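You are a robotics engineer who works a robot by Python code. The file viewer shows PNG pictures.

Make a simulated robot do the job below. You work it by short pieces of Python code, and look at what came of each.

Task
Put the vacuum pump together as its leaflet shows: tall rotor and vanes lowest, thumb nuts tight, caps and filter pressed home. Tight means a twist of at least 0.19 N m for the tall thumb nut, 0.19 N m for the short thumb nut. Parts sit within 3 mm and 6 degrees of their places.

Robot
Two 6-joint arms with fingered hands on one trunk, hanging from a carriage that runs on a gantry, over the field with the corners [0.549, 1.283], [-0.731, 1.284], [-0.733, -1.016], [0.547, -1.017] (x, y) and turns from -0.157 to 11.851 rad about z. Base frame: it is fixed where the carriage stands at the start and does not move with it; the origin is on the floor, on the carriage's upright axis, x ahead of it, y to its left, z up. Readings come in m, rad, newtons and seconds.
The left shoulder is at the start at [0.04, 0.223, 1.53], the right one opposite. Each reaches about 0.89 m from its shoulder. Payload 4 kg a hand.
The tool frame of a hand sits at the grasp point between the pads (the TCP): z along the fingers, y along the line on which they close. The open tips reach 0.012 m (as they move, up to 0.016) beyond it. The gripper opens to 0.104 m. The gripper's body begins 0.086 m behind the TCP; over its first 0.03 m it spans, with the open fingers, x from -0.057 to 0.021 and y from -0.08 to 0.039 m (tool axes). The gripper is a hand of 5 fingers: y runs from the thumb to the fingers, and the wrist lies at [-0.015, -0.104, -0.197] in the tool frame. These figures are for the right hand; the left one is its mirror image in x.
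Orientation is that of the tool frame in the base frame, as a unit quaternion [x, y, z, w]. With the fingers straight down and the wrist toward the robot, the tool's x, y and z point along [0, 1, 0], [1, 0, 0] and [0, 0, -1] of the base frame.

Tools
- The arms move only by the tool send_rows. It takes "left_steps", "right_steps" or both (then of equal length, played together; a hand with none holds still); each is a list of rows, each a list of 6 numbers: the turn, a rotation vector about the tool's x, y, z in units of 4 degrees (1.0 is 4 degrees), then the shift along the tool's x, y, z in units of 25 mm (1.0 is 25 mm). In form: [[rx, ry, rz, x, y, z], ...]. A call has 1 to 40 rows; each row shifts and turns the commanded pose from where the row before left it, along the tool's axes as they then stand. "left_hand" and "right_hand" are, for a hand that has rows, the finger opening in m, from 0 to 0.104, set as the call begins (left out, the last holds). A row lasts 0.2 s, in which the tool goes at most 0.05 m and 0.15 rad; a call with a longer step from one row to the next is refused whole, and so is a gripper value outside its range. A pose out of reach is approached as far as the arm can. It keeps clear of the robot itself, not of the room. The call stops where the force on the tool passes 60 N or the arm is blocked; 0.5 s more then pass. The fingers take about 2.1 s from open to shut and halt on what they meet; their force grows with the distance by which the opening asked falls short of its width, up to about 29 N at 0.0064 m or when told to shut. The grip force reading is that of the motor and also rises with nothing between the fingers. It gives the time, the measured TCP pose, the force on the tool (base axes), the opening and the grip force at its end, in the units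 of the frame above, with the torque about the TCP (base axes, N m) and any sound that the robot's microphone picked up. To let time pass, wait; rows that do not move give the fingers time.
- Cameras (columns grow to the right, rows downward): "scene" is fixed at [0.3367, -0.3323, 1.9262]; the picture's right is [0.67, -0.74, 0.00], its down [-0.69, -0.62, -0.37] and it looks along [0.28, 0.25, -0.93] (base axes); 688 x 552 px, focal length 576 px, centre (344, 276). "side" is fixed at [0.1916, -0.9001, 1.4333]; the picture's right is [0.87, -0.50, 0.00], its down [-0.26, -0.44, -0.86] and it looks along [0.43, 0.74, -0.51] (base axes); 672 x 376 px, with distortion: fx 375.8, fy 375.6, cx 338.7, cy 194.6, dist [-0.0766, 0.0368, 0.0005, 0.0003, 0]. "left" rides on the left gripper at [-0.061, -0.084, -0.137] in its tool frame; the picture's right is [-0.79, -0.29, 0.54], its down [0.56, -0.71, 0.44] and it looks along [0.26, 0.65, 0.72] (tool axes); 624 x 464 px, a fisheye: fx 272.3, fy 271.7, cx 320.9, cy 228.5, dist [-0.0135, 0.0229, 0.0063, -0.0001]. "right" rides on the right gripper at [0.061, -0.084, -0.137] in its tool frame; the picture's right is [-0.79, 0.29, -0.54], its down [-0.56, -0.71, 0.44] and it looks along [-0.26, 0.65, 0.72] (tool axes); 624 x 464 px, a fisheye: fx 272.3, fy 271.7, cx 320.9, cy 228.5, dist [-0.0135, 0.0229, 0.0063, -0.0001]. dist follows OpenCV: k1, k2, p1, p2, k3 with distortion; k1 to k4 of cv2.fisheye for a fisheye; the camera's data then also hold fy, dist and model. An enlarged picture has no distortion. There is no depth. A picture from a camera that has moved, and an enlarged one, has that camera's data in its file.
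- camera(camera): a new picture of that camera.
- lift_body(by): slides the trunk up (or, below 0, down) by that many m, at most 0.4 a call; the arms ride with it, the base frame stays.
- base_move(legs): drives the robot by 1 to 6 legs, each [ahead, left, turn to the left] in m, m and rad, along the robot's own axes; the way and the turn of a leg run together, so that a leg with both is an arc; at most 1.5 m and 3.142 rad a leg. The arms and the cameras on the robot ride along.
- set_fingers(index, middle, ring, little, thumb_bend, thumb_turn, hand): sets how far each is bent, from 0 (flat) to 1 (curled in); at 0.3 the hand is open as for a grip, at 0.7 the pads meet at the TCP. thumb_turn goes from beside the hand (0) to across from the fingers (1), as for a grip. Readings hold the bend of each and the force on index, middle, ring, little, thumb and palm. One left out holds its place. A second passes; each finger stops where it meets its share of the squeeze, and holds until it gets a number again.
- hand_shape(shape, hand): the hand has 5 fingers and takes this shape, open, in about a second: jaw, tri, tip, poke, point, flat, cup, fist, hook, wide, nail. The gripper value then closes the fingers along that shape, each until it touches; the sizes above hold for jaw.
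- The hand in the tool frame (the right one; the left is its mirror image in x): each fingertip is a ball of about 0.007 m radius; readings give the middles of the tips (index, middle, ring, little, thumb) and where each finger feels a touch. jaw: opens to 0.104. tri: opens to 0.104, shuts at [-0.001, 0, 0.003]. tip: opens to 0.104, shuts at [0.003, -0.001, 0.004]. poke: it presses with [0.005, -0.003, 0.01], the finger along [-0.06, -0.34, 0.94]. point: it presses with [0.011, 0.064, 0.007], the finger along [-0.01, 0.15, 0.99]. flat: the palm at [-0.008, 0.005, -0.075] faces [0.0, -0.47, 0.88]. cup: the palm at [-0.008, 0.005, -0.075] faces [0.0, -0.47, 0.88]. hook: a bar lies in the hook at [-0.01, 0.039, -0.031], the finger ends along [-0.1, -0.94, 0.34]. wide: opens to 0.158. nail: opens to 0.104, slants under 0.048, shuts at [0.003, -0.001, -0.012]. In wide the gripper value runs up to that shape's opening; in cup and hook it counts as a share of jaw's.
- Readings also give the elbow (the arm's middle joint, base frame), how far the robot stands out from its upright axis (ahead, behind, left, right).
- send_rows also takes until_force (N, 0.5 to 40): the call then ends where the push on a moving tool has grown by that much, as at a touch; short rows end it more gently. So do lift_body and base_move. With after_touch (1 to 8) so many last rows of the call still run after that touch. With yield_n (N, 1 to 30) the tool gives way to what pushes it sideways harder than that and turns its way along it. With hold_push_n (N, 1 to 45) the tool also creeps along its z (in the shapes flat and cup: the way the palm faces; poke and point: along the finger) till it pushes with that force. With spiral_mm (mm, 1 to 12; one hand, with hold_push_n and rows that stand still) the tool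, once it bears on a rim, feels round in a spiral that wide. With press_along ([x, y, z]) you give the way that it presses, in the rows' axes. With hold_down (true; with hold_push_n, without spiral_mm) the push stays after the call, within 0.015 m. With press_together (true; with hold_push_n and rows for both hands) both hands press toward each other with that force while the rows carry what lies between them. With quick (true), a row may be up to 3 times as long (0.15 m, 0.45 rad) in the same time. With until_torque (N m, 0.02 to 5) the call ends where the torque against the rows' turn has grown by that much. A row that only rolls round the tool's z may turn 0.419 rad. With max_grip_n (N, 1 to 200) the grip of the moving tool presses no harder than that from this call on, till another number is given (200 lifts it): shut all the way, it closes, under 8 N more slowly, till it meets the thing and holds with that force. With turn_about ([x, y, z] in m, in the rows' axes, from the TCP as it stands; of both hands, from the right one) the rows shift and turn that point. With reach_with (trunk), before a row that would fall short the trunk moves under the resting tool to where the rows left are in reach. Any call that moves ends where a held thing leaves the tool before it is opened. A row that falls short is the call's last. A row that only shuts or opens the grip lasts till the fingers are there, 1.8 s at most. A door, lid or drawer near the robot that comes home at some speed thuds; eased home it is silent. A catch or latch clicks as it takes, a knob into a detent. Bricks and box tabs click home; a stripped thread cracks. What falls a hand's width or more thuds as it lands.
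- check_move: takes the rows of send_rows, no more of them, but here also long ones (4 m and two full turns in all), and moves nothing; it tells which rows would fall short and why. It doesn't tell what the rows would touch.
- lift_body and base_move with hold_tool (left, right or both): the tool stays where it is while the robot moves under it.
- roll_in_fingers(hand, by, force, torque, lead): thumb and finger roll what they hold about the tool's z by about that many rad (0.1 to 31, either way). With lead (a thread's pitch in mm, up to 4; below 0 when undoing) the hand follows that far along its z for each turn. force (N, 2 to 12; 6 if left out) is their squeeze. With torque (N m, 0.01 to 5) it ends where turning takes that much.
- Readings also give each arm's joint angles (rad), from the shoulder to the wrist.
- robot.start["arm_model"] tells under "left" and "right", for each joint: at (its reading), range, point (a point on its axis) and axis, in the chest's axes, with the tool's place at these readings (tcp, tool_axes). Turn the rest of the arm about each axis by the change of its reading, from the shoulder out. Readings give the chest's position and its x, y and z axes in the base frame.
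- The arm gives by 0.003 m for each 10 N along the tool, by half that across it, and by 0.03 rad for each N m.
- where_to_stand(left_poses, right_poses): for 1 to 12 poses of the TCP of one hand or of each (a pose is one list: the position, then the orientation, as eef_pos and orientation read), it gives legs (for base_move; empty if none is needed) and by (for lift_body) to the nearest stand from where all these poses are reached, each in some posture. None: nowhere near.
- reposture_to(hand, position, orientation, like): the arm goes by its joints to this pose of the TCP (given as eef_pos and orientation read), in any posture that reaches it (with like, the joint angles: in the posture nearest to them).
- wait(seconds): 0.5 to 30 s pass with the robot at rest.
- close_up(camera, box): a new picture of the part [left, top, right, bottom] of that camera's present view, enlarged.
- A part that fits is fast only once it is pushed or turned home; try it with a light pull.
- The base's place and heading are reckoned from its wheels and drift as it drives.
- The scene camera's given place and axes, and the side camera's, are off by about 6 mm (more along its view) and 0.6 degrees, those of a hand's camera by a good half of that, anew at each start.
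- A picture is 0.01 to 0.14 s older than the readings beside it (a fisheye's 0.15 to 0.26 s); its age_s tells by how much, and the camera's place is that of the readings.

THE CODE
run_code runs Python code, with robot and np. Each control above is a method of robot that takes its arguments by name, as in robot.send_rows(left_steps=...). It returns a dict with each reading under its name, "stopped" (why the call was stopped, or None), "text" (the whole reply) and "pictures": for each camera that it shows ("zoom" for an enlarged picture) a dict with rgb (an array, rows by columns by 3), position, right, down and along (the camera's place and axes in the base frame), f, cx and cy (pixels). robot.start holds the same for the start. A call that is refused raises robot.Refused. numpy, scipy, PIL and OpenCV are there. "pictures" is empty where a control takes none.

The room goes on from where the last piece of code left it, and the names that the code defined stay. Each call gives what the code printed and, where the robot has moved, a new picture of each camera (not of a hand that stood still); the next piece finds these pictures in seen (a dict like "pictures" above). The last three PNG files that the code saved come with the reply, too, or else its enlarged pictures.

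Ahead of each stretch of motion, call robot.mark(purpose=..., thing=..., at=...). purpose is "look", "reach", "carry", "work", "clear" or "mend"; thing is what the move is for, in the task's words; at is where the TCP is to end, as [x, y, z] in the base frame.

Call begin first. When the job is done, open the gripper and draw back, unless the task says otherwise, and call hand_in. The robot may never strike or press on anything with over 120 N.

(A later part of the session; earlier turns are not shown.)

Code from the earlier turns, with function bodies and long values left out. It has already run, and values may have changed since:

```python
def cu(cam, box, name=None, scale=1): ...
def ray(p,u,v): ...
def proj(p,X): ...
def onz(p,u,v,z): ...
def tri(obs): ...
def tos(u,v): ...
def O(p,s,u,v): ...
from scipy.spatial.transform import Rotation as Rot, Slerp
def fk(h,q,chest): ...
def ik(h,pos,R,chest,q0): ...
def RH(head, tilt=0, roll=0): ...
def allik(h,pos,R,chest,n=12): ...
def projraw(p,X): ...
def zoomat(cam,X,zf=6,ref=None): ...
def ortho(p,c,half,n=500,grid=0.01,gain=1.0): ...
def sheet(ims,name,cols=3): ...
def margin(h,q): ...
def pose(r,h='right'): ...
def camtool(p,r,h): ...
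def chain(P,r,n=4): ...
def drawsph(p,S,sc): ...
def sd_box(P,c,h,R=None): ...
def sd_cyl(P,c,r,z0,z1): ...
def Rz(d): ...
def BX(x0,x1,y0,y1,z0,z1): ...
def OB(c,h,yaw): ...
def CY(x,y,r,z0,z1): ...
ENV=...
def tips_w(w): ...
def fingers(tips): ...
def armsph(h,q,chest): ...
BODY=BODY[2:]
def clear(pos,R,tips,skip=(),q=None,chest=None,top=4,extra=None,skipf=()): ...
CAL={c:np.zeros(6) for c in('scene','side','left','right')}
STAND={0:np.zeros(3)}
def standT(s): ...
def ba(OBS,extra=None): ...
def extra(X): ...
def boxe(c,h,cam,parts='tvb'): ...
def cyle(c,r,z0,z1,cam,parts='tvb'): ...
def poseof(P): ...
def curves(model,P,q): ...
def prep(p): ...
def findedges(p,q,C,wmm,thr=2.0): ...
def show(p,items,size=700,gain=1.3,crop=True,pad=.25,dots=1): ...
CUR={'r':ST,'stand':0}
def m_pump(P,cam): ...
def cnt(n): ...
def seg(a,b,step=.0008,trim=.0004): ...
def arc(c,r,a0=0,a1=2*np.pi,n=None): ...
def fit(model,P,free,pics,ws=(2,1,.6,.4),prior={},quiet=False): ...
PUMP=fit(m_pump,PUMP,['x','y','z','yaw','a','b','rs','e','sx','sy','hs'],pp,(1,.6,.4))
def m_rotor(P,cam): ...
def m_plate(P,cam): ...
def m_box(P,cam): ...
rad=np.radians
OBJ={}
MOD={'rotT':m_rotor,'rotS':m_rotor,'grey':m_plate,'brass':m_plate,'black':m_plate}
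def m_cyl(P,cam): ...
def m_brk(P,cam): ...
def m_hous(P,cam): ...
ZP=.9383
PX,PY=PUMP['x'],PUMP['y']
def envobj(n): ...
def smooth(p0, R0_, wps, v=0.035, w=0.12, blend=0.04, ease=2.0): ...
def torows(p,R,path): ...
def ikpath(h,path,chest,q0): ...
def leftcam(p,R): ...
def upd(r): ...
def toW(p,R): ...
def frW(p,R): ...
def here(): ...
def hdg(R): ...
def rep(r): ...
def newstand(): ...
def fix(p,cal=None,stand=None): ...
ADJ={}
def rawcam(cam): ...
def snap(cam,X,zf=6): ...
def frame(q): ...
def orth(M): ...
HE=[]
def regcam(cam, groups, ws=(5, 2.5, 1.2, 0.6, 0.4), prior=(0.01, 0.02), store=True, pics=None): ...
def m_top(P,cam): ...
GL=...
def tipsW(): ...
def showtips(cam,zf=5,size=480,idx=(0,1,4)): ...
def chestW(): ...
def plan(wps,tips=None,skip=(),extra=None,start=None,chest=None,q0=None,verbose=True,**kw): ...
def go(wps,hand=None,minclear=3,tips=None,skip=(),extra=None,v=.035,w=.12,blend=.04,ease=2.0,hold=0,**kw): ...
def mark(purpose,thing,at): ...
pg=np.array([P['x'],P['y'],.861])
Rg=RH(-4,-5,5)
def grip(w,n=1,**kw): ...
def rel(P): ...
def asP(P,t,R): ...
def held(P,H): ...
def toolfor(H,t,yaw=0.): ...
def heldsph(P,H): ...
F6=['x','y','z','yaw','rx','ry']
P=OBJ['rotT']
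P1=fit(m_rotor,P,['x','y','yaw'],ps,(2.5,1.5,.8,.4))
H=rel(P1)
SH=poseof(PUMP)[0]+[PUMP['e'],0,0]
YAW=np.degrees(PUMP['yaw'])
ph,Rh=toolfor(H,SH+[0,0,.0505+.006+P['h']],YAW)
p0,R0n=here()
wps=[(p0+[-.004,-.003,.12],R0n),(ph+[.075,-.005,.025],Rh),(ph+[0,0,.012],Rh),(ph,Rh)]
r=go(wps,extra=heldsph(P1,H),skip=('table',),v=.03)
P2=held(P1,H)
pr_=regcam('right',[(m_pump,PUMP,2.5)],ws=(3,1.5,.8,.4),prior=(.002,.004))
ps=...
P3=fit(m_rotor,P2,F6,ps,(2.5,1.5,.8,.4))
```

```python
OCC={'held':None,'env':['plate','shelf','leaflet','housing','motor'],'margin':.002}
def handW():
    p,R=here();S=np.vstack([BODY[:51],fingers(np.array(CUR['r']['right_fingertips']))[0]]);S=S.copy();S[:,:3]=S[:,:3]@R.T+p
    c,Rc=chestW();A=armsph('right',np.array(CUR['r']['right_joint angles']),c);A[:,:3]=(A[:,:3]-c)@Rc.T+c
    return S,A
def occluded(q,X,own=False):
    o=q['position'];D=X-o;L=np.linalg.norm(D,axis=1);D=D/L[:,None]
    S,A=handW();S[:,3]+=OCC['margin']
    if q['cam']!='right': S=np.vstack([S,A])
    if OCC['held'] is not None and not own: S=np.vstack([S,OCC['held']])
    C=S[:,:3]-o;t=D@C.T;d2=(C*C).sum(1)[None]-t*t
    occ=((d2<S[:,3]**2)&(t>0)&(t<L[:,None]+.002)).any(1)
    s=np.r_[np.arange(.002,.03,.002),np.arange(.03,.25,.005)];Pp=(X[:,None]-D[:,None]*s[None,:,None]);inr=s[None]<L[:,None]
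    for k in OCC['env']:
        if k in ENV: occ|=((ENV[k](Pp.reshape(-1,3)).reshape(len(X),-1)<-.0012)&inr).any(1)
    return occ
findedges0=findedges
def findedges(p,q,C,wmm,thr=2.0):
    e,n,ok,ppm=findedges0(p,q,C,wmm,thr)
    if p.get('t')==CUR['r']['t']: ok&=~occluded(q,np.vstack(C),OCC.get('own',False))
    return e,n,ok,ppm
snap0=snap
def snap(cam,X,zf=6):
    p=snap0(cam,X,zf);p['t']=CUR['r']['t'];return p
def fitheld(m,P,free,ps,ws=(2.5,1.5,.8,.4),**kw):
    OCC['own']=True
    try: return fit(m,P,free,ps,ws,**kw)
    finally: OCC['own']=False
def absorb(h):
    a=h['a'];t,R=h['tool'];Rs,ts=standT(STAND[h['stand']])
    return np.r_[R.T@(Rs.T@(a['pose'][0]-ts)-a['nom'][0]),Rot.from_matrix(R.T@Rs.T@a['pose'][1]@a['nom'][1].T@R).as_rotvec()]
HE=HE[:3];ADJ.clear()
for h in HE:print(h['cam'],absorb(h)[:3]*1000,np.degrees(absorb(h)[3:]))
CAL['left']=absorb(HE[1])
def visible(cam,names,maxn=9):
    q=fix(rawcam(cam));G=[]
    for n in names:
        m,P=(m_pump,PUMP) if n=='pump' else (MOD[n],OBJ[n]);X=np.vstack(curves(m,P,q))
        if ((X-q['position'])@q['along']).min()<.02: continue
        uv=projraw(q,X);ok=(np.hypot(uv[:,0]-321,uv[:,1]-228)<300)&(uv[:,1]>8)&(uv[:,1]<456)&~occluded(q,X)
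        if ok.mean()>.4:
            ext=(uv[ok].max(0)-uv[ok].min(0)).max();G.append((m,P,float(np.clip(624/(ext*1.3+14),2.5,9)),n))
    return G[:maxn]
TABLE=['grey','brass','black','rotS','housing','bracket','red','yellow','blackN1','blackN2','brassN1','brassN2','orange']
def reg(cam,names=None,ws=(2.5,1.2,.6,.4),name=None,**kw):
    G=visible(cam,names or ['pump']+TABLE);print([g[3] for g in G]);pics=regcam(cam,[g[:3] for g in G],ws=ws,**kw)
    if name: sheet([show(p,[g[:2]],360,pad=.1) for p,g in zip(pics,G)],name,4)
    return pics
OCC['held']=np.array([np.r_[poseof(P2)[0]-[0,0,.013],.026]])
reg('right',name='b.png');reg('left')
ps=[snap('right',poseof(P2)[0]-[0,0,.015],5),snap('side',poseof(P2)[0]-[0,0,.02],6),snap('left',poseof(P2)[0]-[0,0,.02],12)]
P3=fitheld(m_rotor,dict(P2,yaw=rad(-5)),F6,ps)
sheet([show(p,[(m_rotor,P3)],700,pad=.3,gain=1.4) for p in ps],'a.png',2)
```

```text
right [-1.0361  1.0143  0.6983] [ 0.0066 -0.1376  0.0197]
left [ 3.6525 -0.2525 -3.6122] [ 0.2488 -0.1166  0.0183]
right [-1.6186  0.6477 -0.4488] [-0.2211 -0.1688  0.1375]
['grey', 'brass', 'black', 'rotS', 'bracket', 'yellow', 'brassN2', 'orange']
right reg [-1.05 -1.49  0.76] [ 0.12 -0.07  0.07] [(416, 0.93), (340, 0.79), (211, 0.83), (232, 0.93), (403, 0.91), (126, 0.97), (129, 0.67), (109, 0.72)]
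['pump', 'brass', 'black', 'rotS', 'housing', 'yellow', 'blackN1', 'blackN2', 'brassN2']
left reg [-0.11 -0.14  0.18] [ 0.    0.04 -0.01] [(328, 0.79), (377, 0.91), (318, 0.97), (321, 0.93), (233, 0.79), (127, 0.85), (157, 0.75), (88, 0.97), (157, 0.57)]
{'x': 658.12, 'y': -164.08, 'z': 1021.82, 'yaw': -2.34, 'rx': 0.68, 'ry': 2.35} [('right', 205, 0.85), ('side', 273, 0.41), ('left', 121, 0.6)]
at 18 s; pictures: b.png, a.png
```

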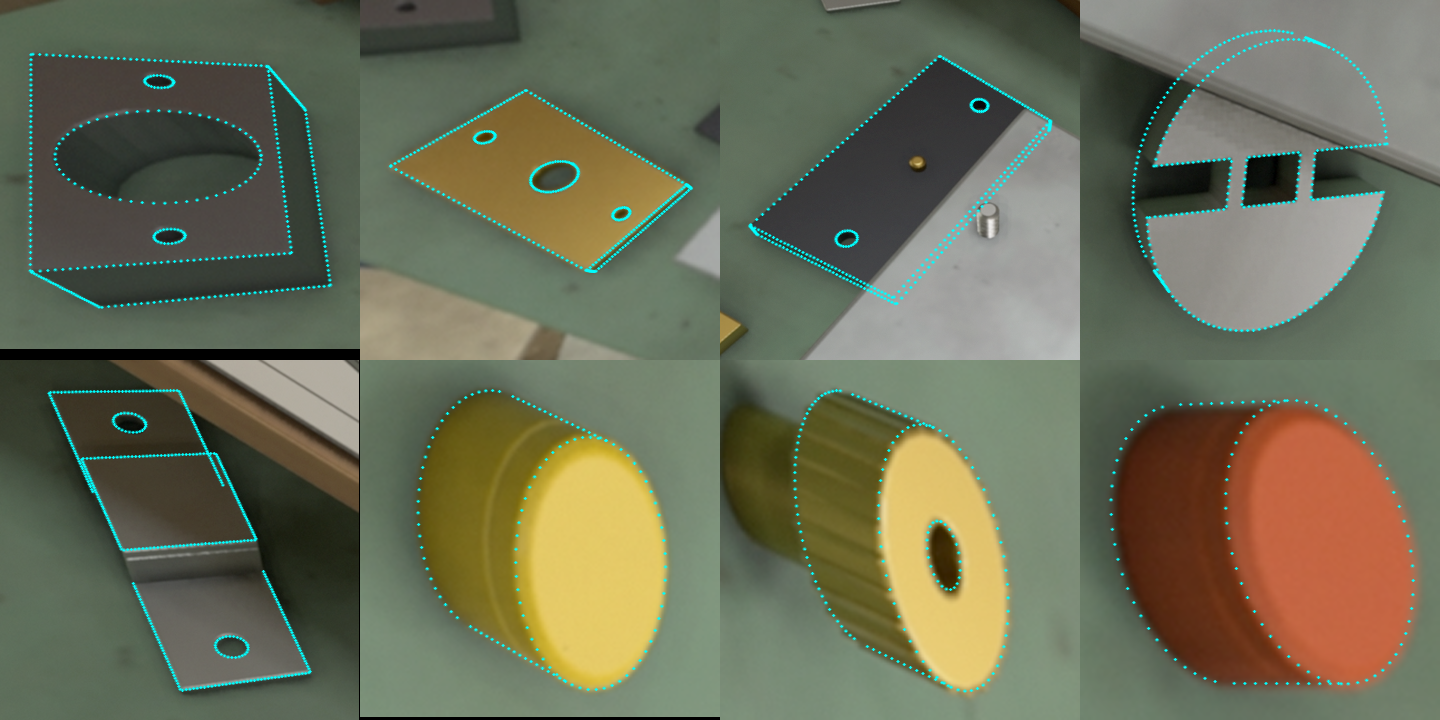

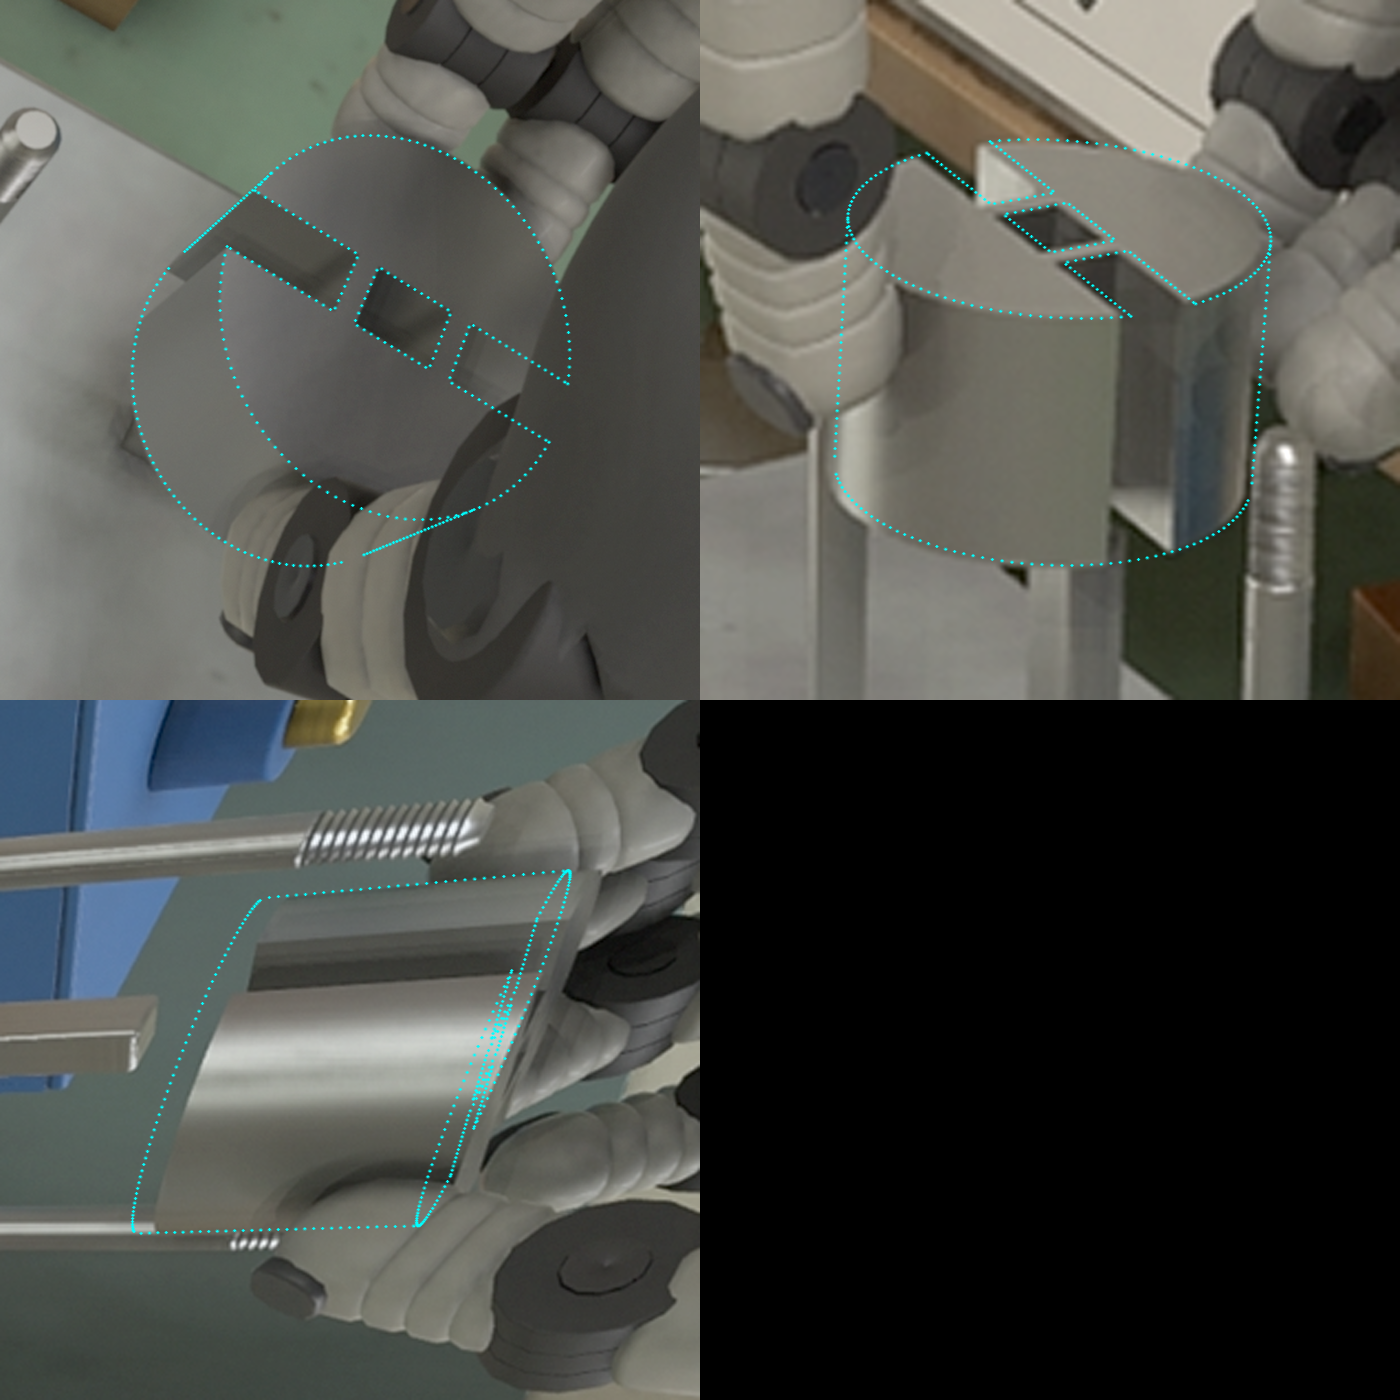

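```python
for dz in(.001,.002,.003):
    P4=fitheld(m_rotor,dict(P3,z=P3['z']+dz,x=P3['x']-dz*.6,y=P3['y']+dz*.4),F6,ps,(1.5,.8,.4))
print('side+left');P5=fitheld(m_rotor,P4,F6,ps[1:],(1.5,.8,.4))
print('right');P6=fitheld(m_rotor,P4,F6,ps[:1],(1.5,.8,.4))
sheet([show(p,[(m_rotor,P4),(m_pump,PUMP)],700,crop=False,gain=1.4) for p in ps]+[show(ps[1],[(m_rotor,P4)],700,pad=.3)],'a.png',2)
```

```text
{'x': 657.66, 'y': -163.86, 'z': 1022.84, 'yaw': -2.08, 'rx': 1.14, 'ry': 2.2} [('right', 209, 0.97), ('side', 250, 0.26), ('left', 175, 0.74)]
{'x': 657.16, 'y': -163.57, 'z': 1023.98, 'yaw': -1.8, 'rx': 1.15, 'ry': 3.12} [('right', 206, 0.86), ('side', 162, 0.46), ('left', 250, 0.4)]
{'x': 656.93, 'y': -163.52, 'z': 1024.46, 'yaw': -1.97, 'rx': 0.8, 'ry': 2.15} [('right', 208, 0.82), ('side', 155, 0.46), ('left', 280, 0.64)]
side+left
{'x': 657.23, 'y': -163.36, 'z': 1024.41, 'yaw': 0.32, 'rx': 1.18, 'ry': 1.79} [('side', 156, 0.51), ('left', 279, 0.76)]
right
{'x': 657.65, 'y': -163.79, 'z': 1022.97, 'yaw': -2.04, 'rx': 0.76, 'ry': 2.68} [('right', 211, 0.98)]
at 18 s; pictures: a.png
```

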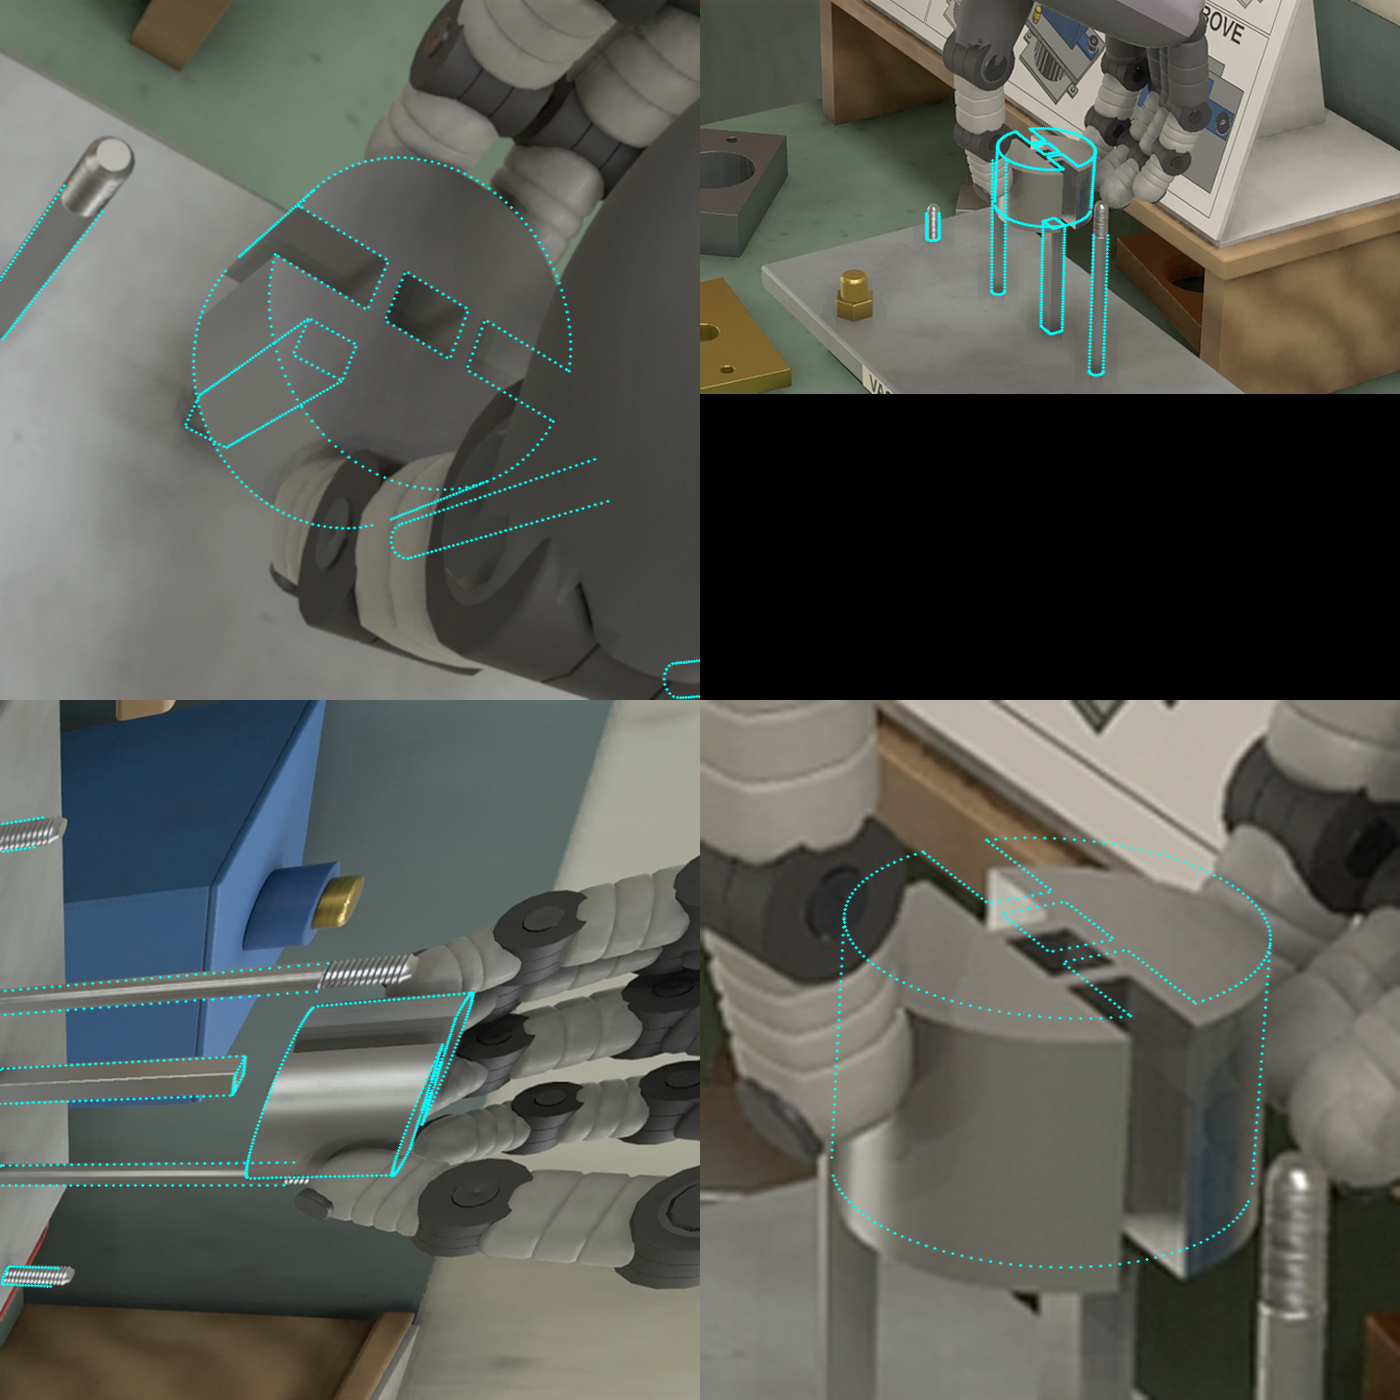

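```python
print([p['age_s'] for p in ps])
r=upd(robot.wait(seconds=.5));rep(r)
HE=HE[:2]
reg('right');reg('left')
ps=[snap('right',poseof(P2)[0]-[0,0,.015],5),snap('side',poseof(P2)[0]-[0,0,.02],6),snap('left',poseof(P2)[0]-[0,0,.02],12)]
P3=fitheld(m_rotor,dict(P3,z=1.021),F6,ps)
print('right');P6=fitheld(m_rotor,P3,F6,ps[:1],(1.5,.8,.4))
sheet([show(p,[(m_rotor,P3)],500,pad=.3,gain=1.4) for p in ps],'a.png',3)
```

```text
[0.177, 0.05, 0.247]
t 18.7 stop:None W [ 0.658  -0.1646  1.0204] [-1.08 -4.99  4.9 ] F [-0.5, 0.0, -1.5] M [0.0, 0.0, 0.04] w 0.03 ff [7.4, 3.8, 0.0, 0.0, 10.3, 0.0]
['grey', 'brass', 'black', 'rotS', 'bracket', 'yellow', 'brassN2', 'orange']
right reg [-1.04 -1.39 -0.17] [ 0.16 -0.04  0.07] [(416, 0.91), (340, 0.78), (212, 0.92), (234, 0.92), (405, 0.91), (126, 0.96), (145, 0.7), (109, 0.94)]
['pump', 'brass', 'black', 'rotS', 'housing', 'yellow', 'blackN1', 'blackN2', 'brassN2']
left reg [-0.09 -0.02  0.21] [0.01 0.03 0.01] [(334, 0.84), (378, 0.87), (318, 0.98), (322, 0.94), (235, 0.8), (127, 0.85), (157, 0.73), (88, 0.94), (157, 0.55)]
{'x': 657.7, 'y': -164.25, 'z': 1021.84, 'yaw': -1.47, 'rx': 0.88, 'ry': 1.95} [('right', 214, 0.87), ('side', 285, 0.87), ('left', 275, 0.68)]
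right
{'x': 657.52, 'y': -164.13, 'z': 1022.29, 'yaw': -1.46, 'rx': 0.69, 'ry': 2.65} [('right', 212, 0.99)]
at 19 s; pictures: scene, side, a.png
```

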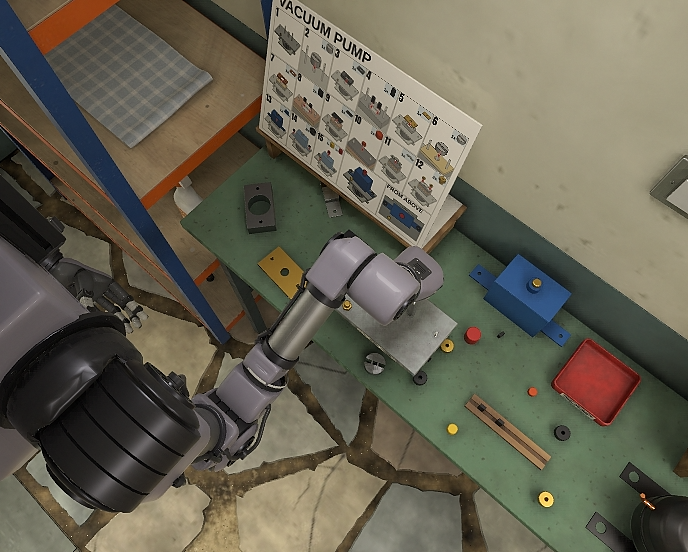

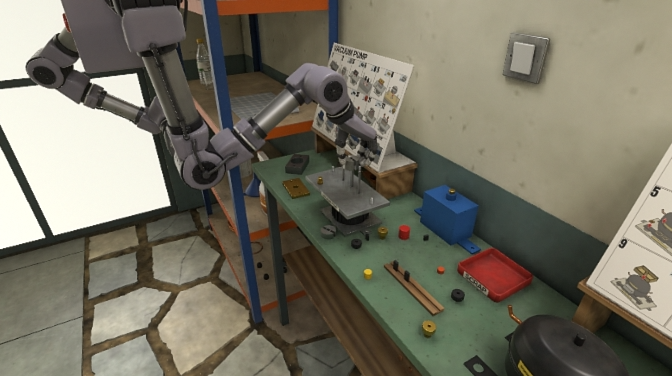

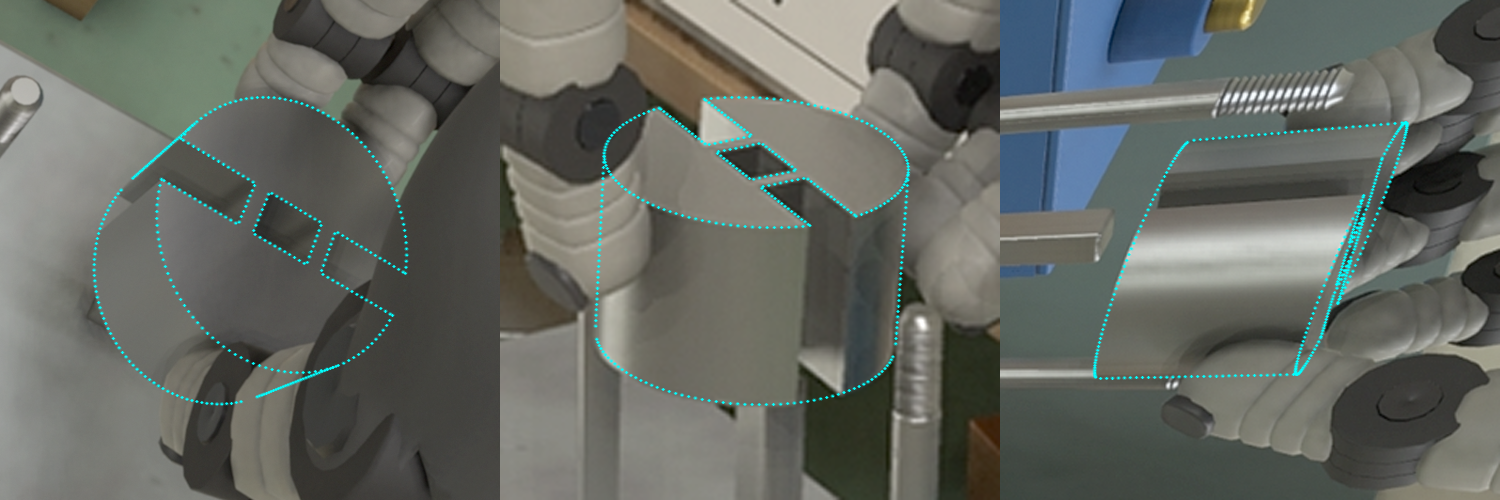

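```python
def nudge(P,t,yaw=None,n=2,hold=2,level=True,**kw):
    # move the held part from its measured pose P to position t, upright
    H=rel(P);p1,R1=toolfor(H,t,YAW if yaw is None else yaw);p0,R0_=here()
    if not level: R1=Rz((YAW if yaw is None else yaw)-np.degrees(P['yaw']))@R0_;p1=np.array(t)-R1@H[0]
    sl=Slerp([0,1],Rot.from_matrix([R0_,R1]));path=[(p0+(p1-p0)*(k+1)/n,sl((k+1)/n).as_matrix()) for k in range(n)]
    r=upd(robot.send_rows(right_steps=torows(p0,R0_,path)+[[0.]*6]*hold,**kw));rep(r);return held(P,H)
def down(d,n,tail=0,**kw):
    p0,R0_=here();d=np.array([0,0,-d]) if np.isscalar(d) else np.array(d)
    r=upd(robot.send_rows(right_steps=torows(p0,R0_,[(p0+d*(k+1)/n,R0_) for k in range(n)])+[[0.]*6]*tail,**kw));rep(r);print('  moved mm',np.round((here()[0]-p0)*1000,2));return r
def look(m,P,cams=('right','side','left'),free=F6,ws=(2.5,1.5,.8,.4),zf=None,size=500,name='a.png',doreg=True,also=(),pad=.3,gain=1.4,**kw):
    c=poseof(P)[0]-[0,0,P.get('h',0)/2];rr=P.get('r') or P['hl']
    OCC['held']=None;S=heldsph(P,rel(P));p,R=here();S[:,:3]=S[:,:3]@R.T+p;S[:,3]+=.004;OCC['held']=np.vstack([S,np.r_[c,P.get('r') or P['hw']]])
    if doreg:
        for k in cams:
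            if k=='right' or (k=='left' and doreg=='all'): reg(k)
    zf={'right':float(np.clip(.11/rr,2.4,8)),'side':6,'left':12 if rr<.03 else 8,'scene':6,**(zf or {})}
    ps=[snap(k,c,zf[k]) for k in cams];P=fitheld(m,P,free,ps,ws,**kw)
    sheet([show(p,[(m,P)]+list(also),size,pad=pad,gain=gain,crop=not also) for p in ps],name,3);look.ps=ps
    return P
def bottom(P): t,R=poseof(P);return t-R[:,2]*P['h']
P4=nudge(P3,SH+[0,0,.0505+.003+P3['h']])
P4=look(m_rotor,P4,doreg='all');print('bottom-target',(bottom(P4)-SH)*1000)
```

```text
t 19.6 stop:None W [ 0.663  -0.1645  1.0145] [ 0.21 -3.4   4.22] F [0.0, 0.4, -2.0] M [0.03, -0.01, 0.01] w 0.0305 ff [7.9, 3.9, 0.0, 0.0, 11.0, 0.1]
  > right joints allow a turn about the tool's z of: [0.175, -1.571]
['pump', 'grey', 'brass', 'black', 'rotS', 'bracket', 'yellow', 'brassN2', 'orange']
right reg [-0.21 -0.73 -0.52] [ 0.08  0.05 -0.01] [(167, 0.78), (416, 0.91), (340, 0.78), (210, 0.9), (238, 0.91), (409, 0.93), (126, 0.95), (154, 0.62), (109, 0.77)]
['pump', 'brass', 'black', 'rotS', 'housing', 'yellow', 'blackN1', 'blackN2', 'brassN2']
left reg [-0.07 -0.05  0.15] [0.01 0.03 0.01] [(325, 0.82), (378, 0.93), (318, 0.98), (323, 0.94), (242, 0.77), (127, 0.85), (157, 0.76), (90, 0.94), (156, 0.58)]
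{'x': 661.43, 'y': -162.38, 'z': 1017.48, 'yaw': -0.69, 'rx': -0.23, 'ry': 0.39} [('right', 214, 0.98), ('side', 284, 0.81), ('left', 227, 0.55)]
bottom-target [-0.4562  0.5243 53.5825]
at 20 s; pictures: scene, right, side, a.png
```

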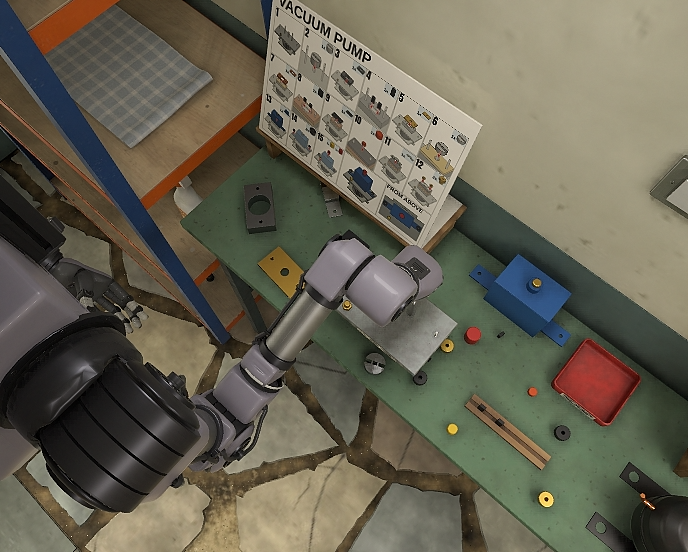

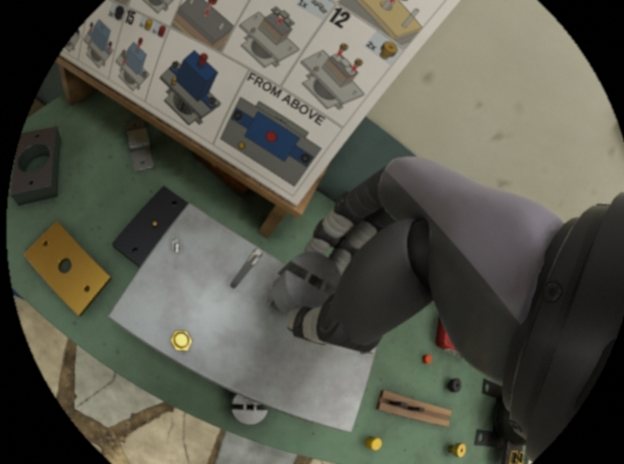

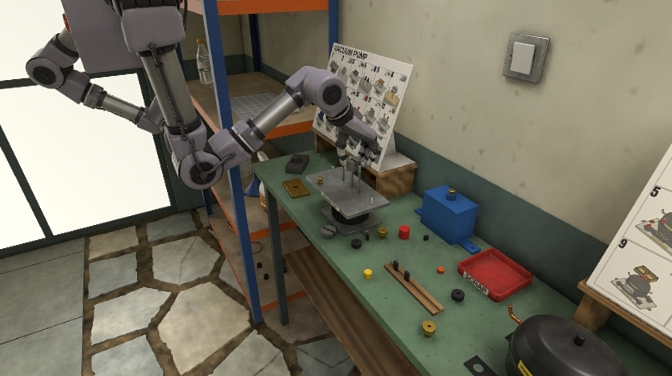

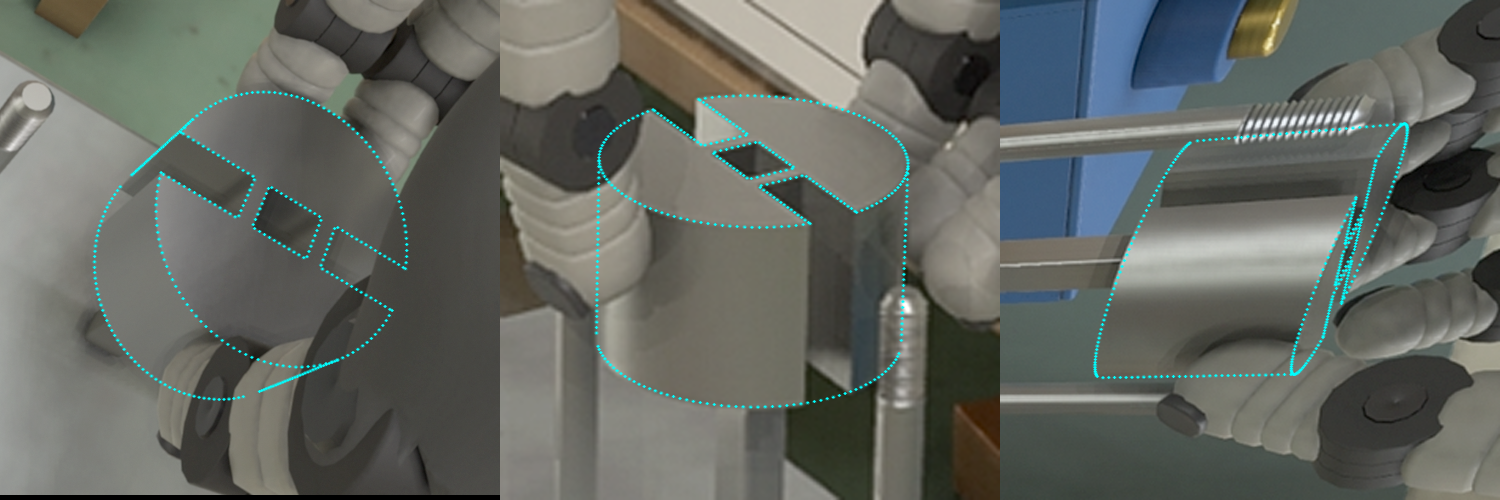

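```python
def insert(P,tgt,depth,first=.001,slow=.006,force=4,yaw=None,skip=(),step=.005,check=True,**kw):
    # shift so that the part's bottom is over tgt, then straight down by depth
    p0,R0_=here();e=np.array(tgt)[:2]-bottom(P)[:2];dy=(YAW if yaw is None else yaw)-np.degrees(P['yaw']) if yaw!='keep' else 0
    c=bottom(P);R1=Rz(dy)@R0_;p1=c+Rz(dy)@(p0-c)+np.r_[e,0]
    zs=np.r_[first,np.arange(first+.0015,min(first+slow,depth),.0015)];n=int(np.ceil((depth-zs[-1])/step));zs=np.r_[zs,np.linspace(zs[-1],depth,n+1)[1:]]
    if check: plan([(p1-[0,0,depth],R1)],skip=skip)
    r=upd(robot.send_rows(right_steps=torows(p0,R0_,[(p1-[0,0,z],R1) for z in zs]),until_force=force,**kw));rep(r);print('  moved mm',np.round((here()[0]-p0)*1000,2));return r
plan([(here()[0]-[0,0,.054],here()[1])])
if plan.worst>1:
    H=rel(P4);r=insert(P4,SH,.056,check=False)
```

```text
4 rows ikerr 0.0000 margins [1.1  0.32 0.4  2.85 0.47 3.  ] |j6|>1.37 qend [-0.05 -0.07  2.01  0.   -1.37  0.  ] 
   [(9.0, 'plate', 'm', 0.88), (12.7, 'studR', 'r', 0.0), (14.4, 'shaft', 'i', 0.25), (17.3, 'motor', 'm', 0.88), (32.9, 'studL', 'i', 0.0), (45.2, 'sR', 'l', 0.88)]
t 23.4 stop:stopped in row 15 (right hand): the force on the tool changed by as much as was asked; the commanded pose now lies on the row's line, as far along as the tool got W [ 0.6639 -0.1635  0.9617] [ 0.69 -3.38  4.24] F [-0.5, 0.4, -1.8] M [0.04, -0.03, 0.02] w 0.0308 ff [8.4, 3.3, 0.0, 0.0, 11.7, 0.0]
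  > right joints allow a turn about the tool's z of: [0.175, -1.745]
  > stopped in row 15 (right hand): the force on the tool changed by as much as was asked; the commanded pose now lies on the row's line, as far along as the tool got
  moved mm [  0.9   1.  -52.8]
at 23 s; pictures: scene, right, side
```

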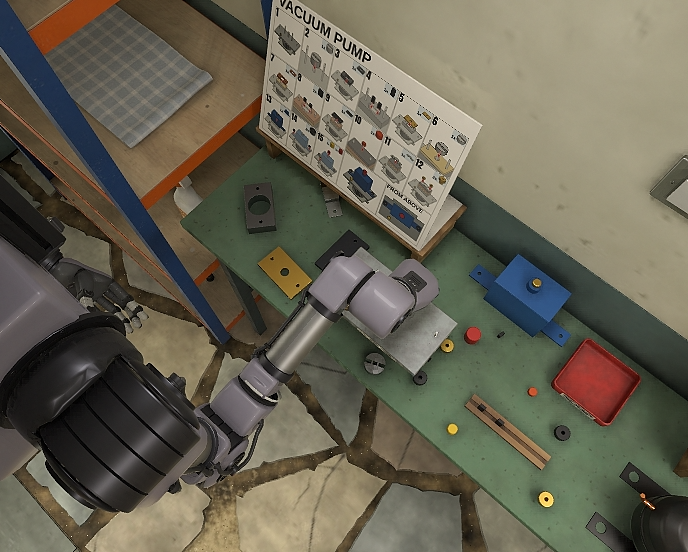

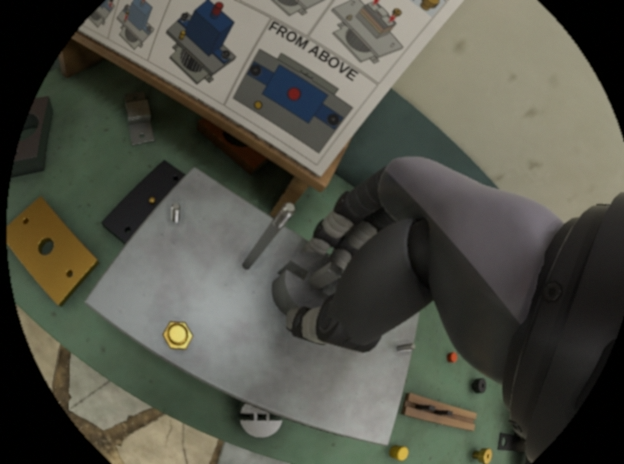

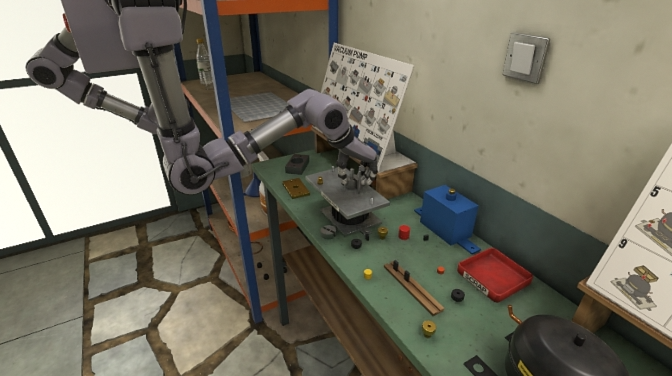

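```python
ENV['rotT']=CY(SH[0],SH[1],.02,ZP,ZP+.0256);OBJ['rotT']=dict(OBJ['rotT'],x=SH[0],y=SH[1],z=ZP+.0256,yaw=rad(YAW))
P=OBJ['grey'];Rg=RH(np.degrees(P['yaw']));pg=np.array([P['x'],P['y'],.8575])+Rg@[.005,0,0]
p0,R0n=here();pup=np.array([.64,-.15,1.05]);Rup=RH(-25)
w1=[(p0+[0,0,.075],R0n),(pup,Rup)];_=plan(w1,tips_w(.08),('rotT',));q1=plan.q
c=chestW()[0]
for dy in(.3,.33,.36):
    print(dy);_=plan([(pg+[-.004,-.004,.07],Rg),(pg,Rg)],tips_w(.08),('grey',),start=(pup+[0,dy,0],Rup),chest=c+[0,dy,0],q0=q1)
    q2=plan.q
    print(' to pump');_=plan([(pg+[0,-.02,.1],Rg),(np.array([.64,-.02,1.06]),RH(-15)),(np.array([PX,PY+.005,1.06]),RH(0)),(np.array([PX,PY+.005,.958]),RH(0))],tips_w(.056),('grey','rotT'),start=(pg,Rg),chest=c+[0,dy,0],q0=q2)
    print(fk('right',plan.q,c+[0,dy,0])[2][3])
```

```text
8 rows ikerr 0.0095 margins [1.11 0.   0.33 2.31 0.4  2.85] |j6|>1.39 qend [ 0.   -0.4   2.17 -0.56 -1.5   0.15] 
   [(14.7, 'plate', 'm', 0.0), (21.1, 'studR', 'palm', 0.0), (22.3, 'motor', 'm', 0.0), (34.8, 'shaft', 't', 0.0), (37.0, 'studL', 'i', 0.0), (44.9, 'inlet', 't', 0.0)]
0.3
8 rows ikerr 0.0235 margins [1.1  0.   0.35 1.93 0.52 2.03] |j6|>0.97 qend [-0.06 -0.4   1.45 -0.93 -0.97  0.97] 
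   [(-18.5, 'post', 'arm', 0.97), (8.5, 'table', 'm', 0.97), (36.0, 'rack1', 'arm', 0.97), (41.6, 'shelf', 'i', 0.81), (47.3, 'brass', 'l', 0.97), (47.5, 'leaflet', 'i', 0.75)]
 to pump
19 rows ikerr 0.0149 margins [0.58 0.   0.28 1.94 0.48 2.03] |j6|>0.51 qend [-0.22  0.91  1.71  0.79 -0.8   0.16] 
   [(-17.1, 'post', 'arm', 0.0), (8.7, 'plate', 'm', 0.99), (12.4, 'studR', 'palm', 0.99), (12.6, 'table', 'm', 0.0), (17.0, 'motor', 'm', 0.99), (21.0, 'studL', 'palm', 0.99)]
[ 0.242  -0.1223  1.2086]
0.33
8 rows ikerr 0.0111 margins [1.08 0.   0.35 2.01 0.52 2.07] |j6|>0.99 qend [-0.06 -0.34  1.48 -0.85 -0.99  0.93] 
   [(-27.2, 'post', 'arm', 0.66), (8.5, 'table', 'm', 0.97), (36.6, 'rack1', 'arm', 0.97), (39.0, 'rack2', 'arm', 0.0), (41.6, 'shelf', 'i', 0.81), (47.3, 'brass', 'l', 0.97)]
 to pump
19 rows ikerr 0.0104 margins [0.59 0.03 0.3  1.89 0.51 1.95] |j6|>0.47 qend [-0.2   0.96  1.63  0.9  -0.76  0.08] 
   [(-20.7, 'post', 'arm', 0.0), (8.7, 'plate', 'm', 0.99), (12.4, 'studR', 'palm', 0.99), (12.6, 'table', 'm', 0.0), (17.0, 'motor', 'm', 0.99), (21.0, 'studL', 'palm', 0.99)]
[ 0.248  -0.102   1.2213]
0.36
8 rows ikerr 0.0101 margins [1.09 0.   0.35 2.1  0.52 2.1 ] |j6|>1.01 qend [-0.06 -0.27  1.51 -0.76 -1.01  0.9 ] 
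   [(-35.6, 'post', 'arm', 0.28), (8.5, 'table', 'm', 0.97), (14.7, 'rack2', 'arm', 0.0), (37.2, 'rack1', 'arm', 0.97), (41.6, 'shelf', 'i', 0.81), (47.3, 'brass', 'l', 0.97)]
 to pump
19 rows ikerr 0.0134 margins [0.6  0.11 0.34 1.75 0.54 1.89] |j6|>0.43 qend [-0.17  0.99  1.54  1.01 -0.74 -0.03] 
   [(-22.2, 'post', 'arm', 0.0), (8.7, 'plate', 'm', 0.99), (12.4, 'studR', 'palm', 0.99), (12.6, 'table', 'm', 0.0), (17.0, 'motor', 'm', 0.99), (21.0, 'studL', 'palm', 0.99)]
[ 0.2562 -0.0782  1.23  ]
at 23 s; pictures: none, as the robot has not moved
```

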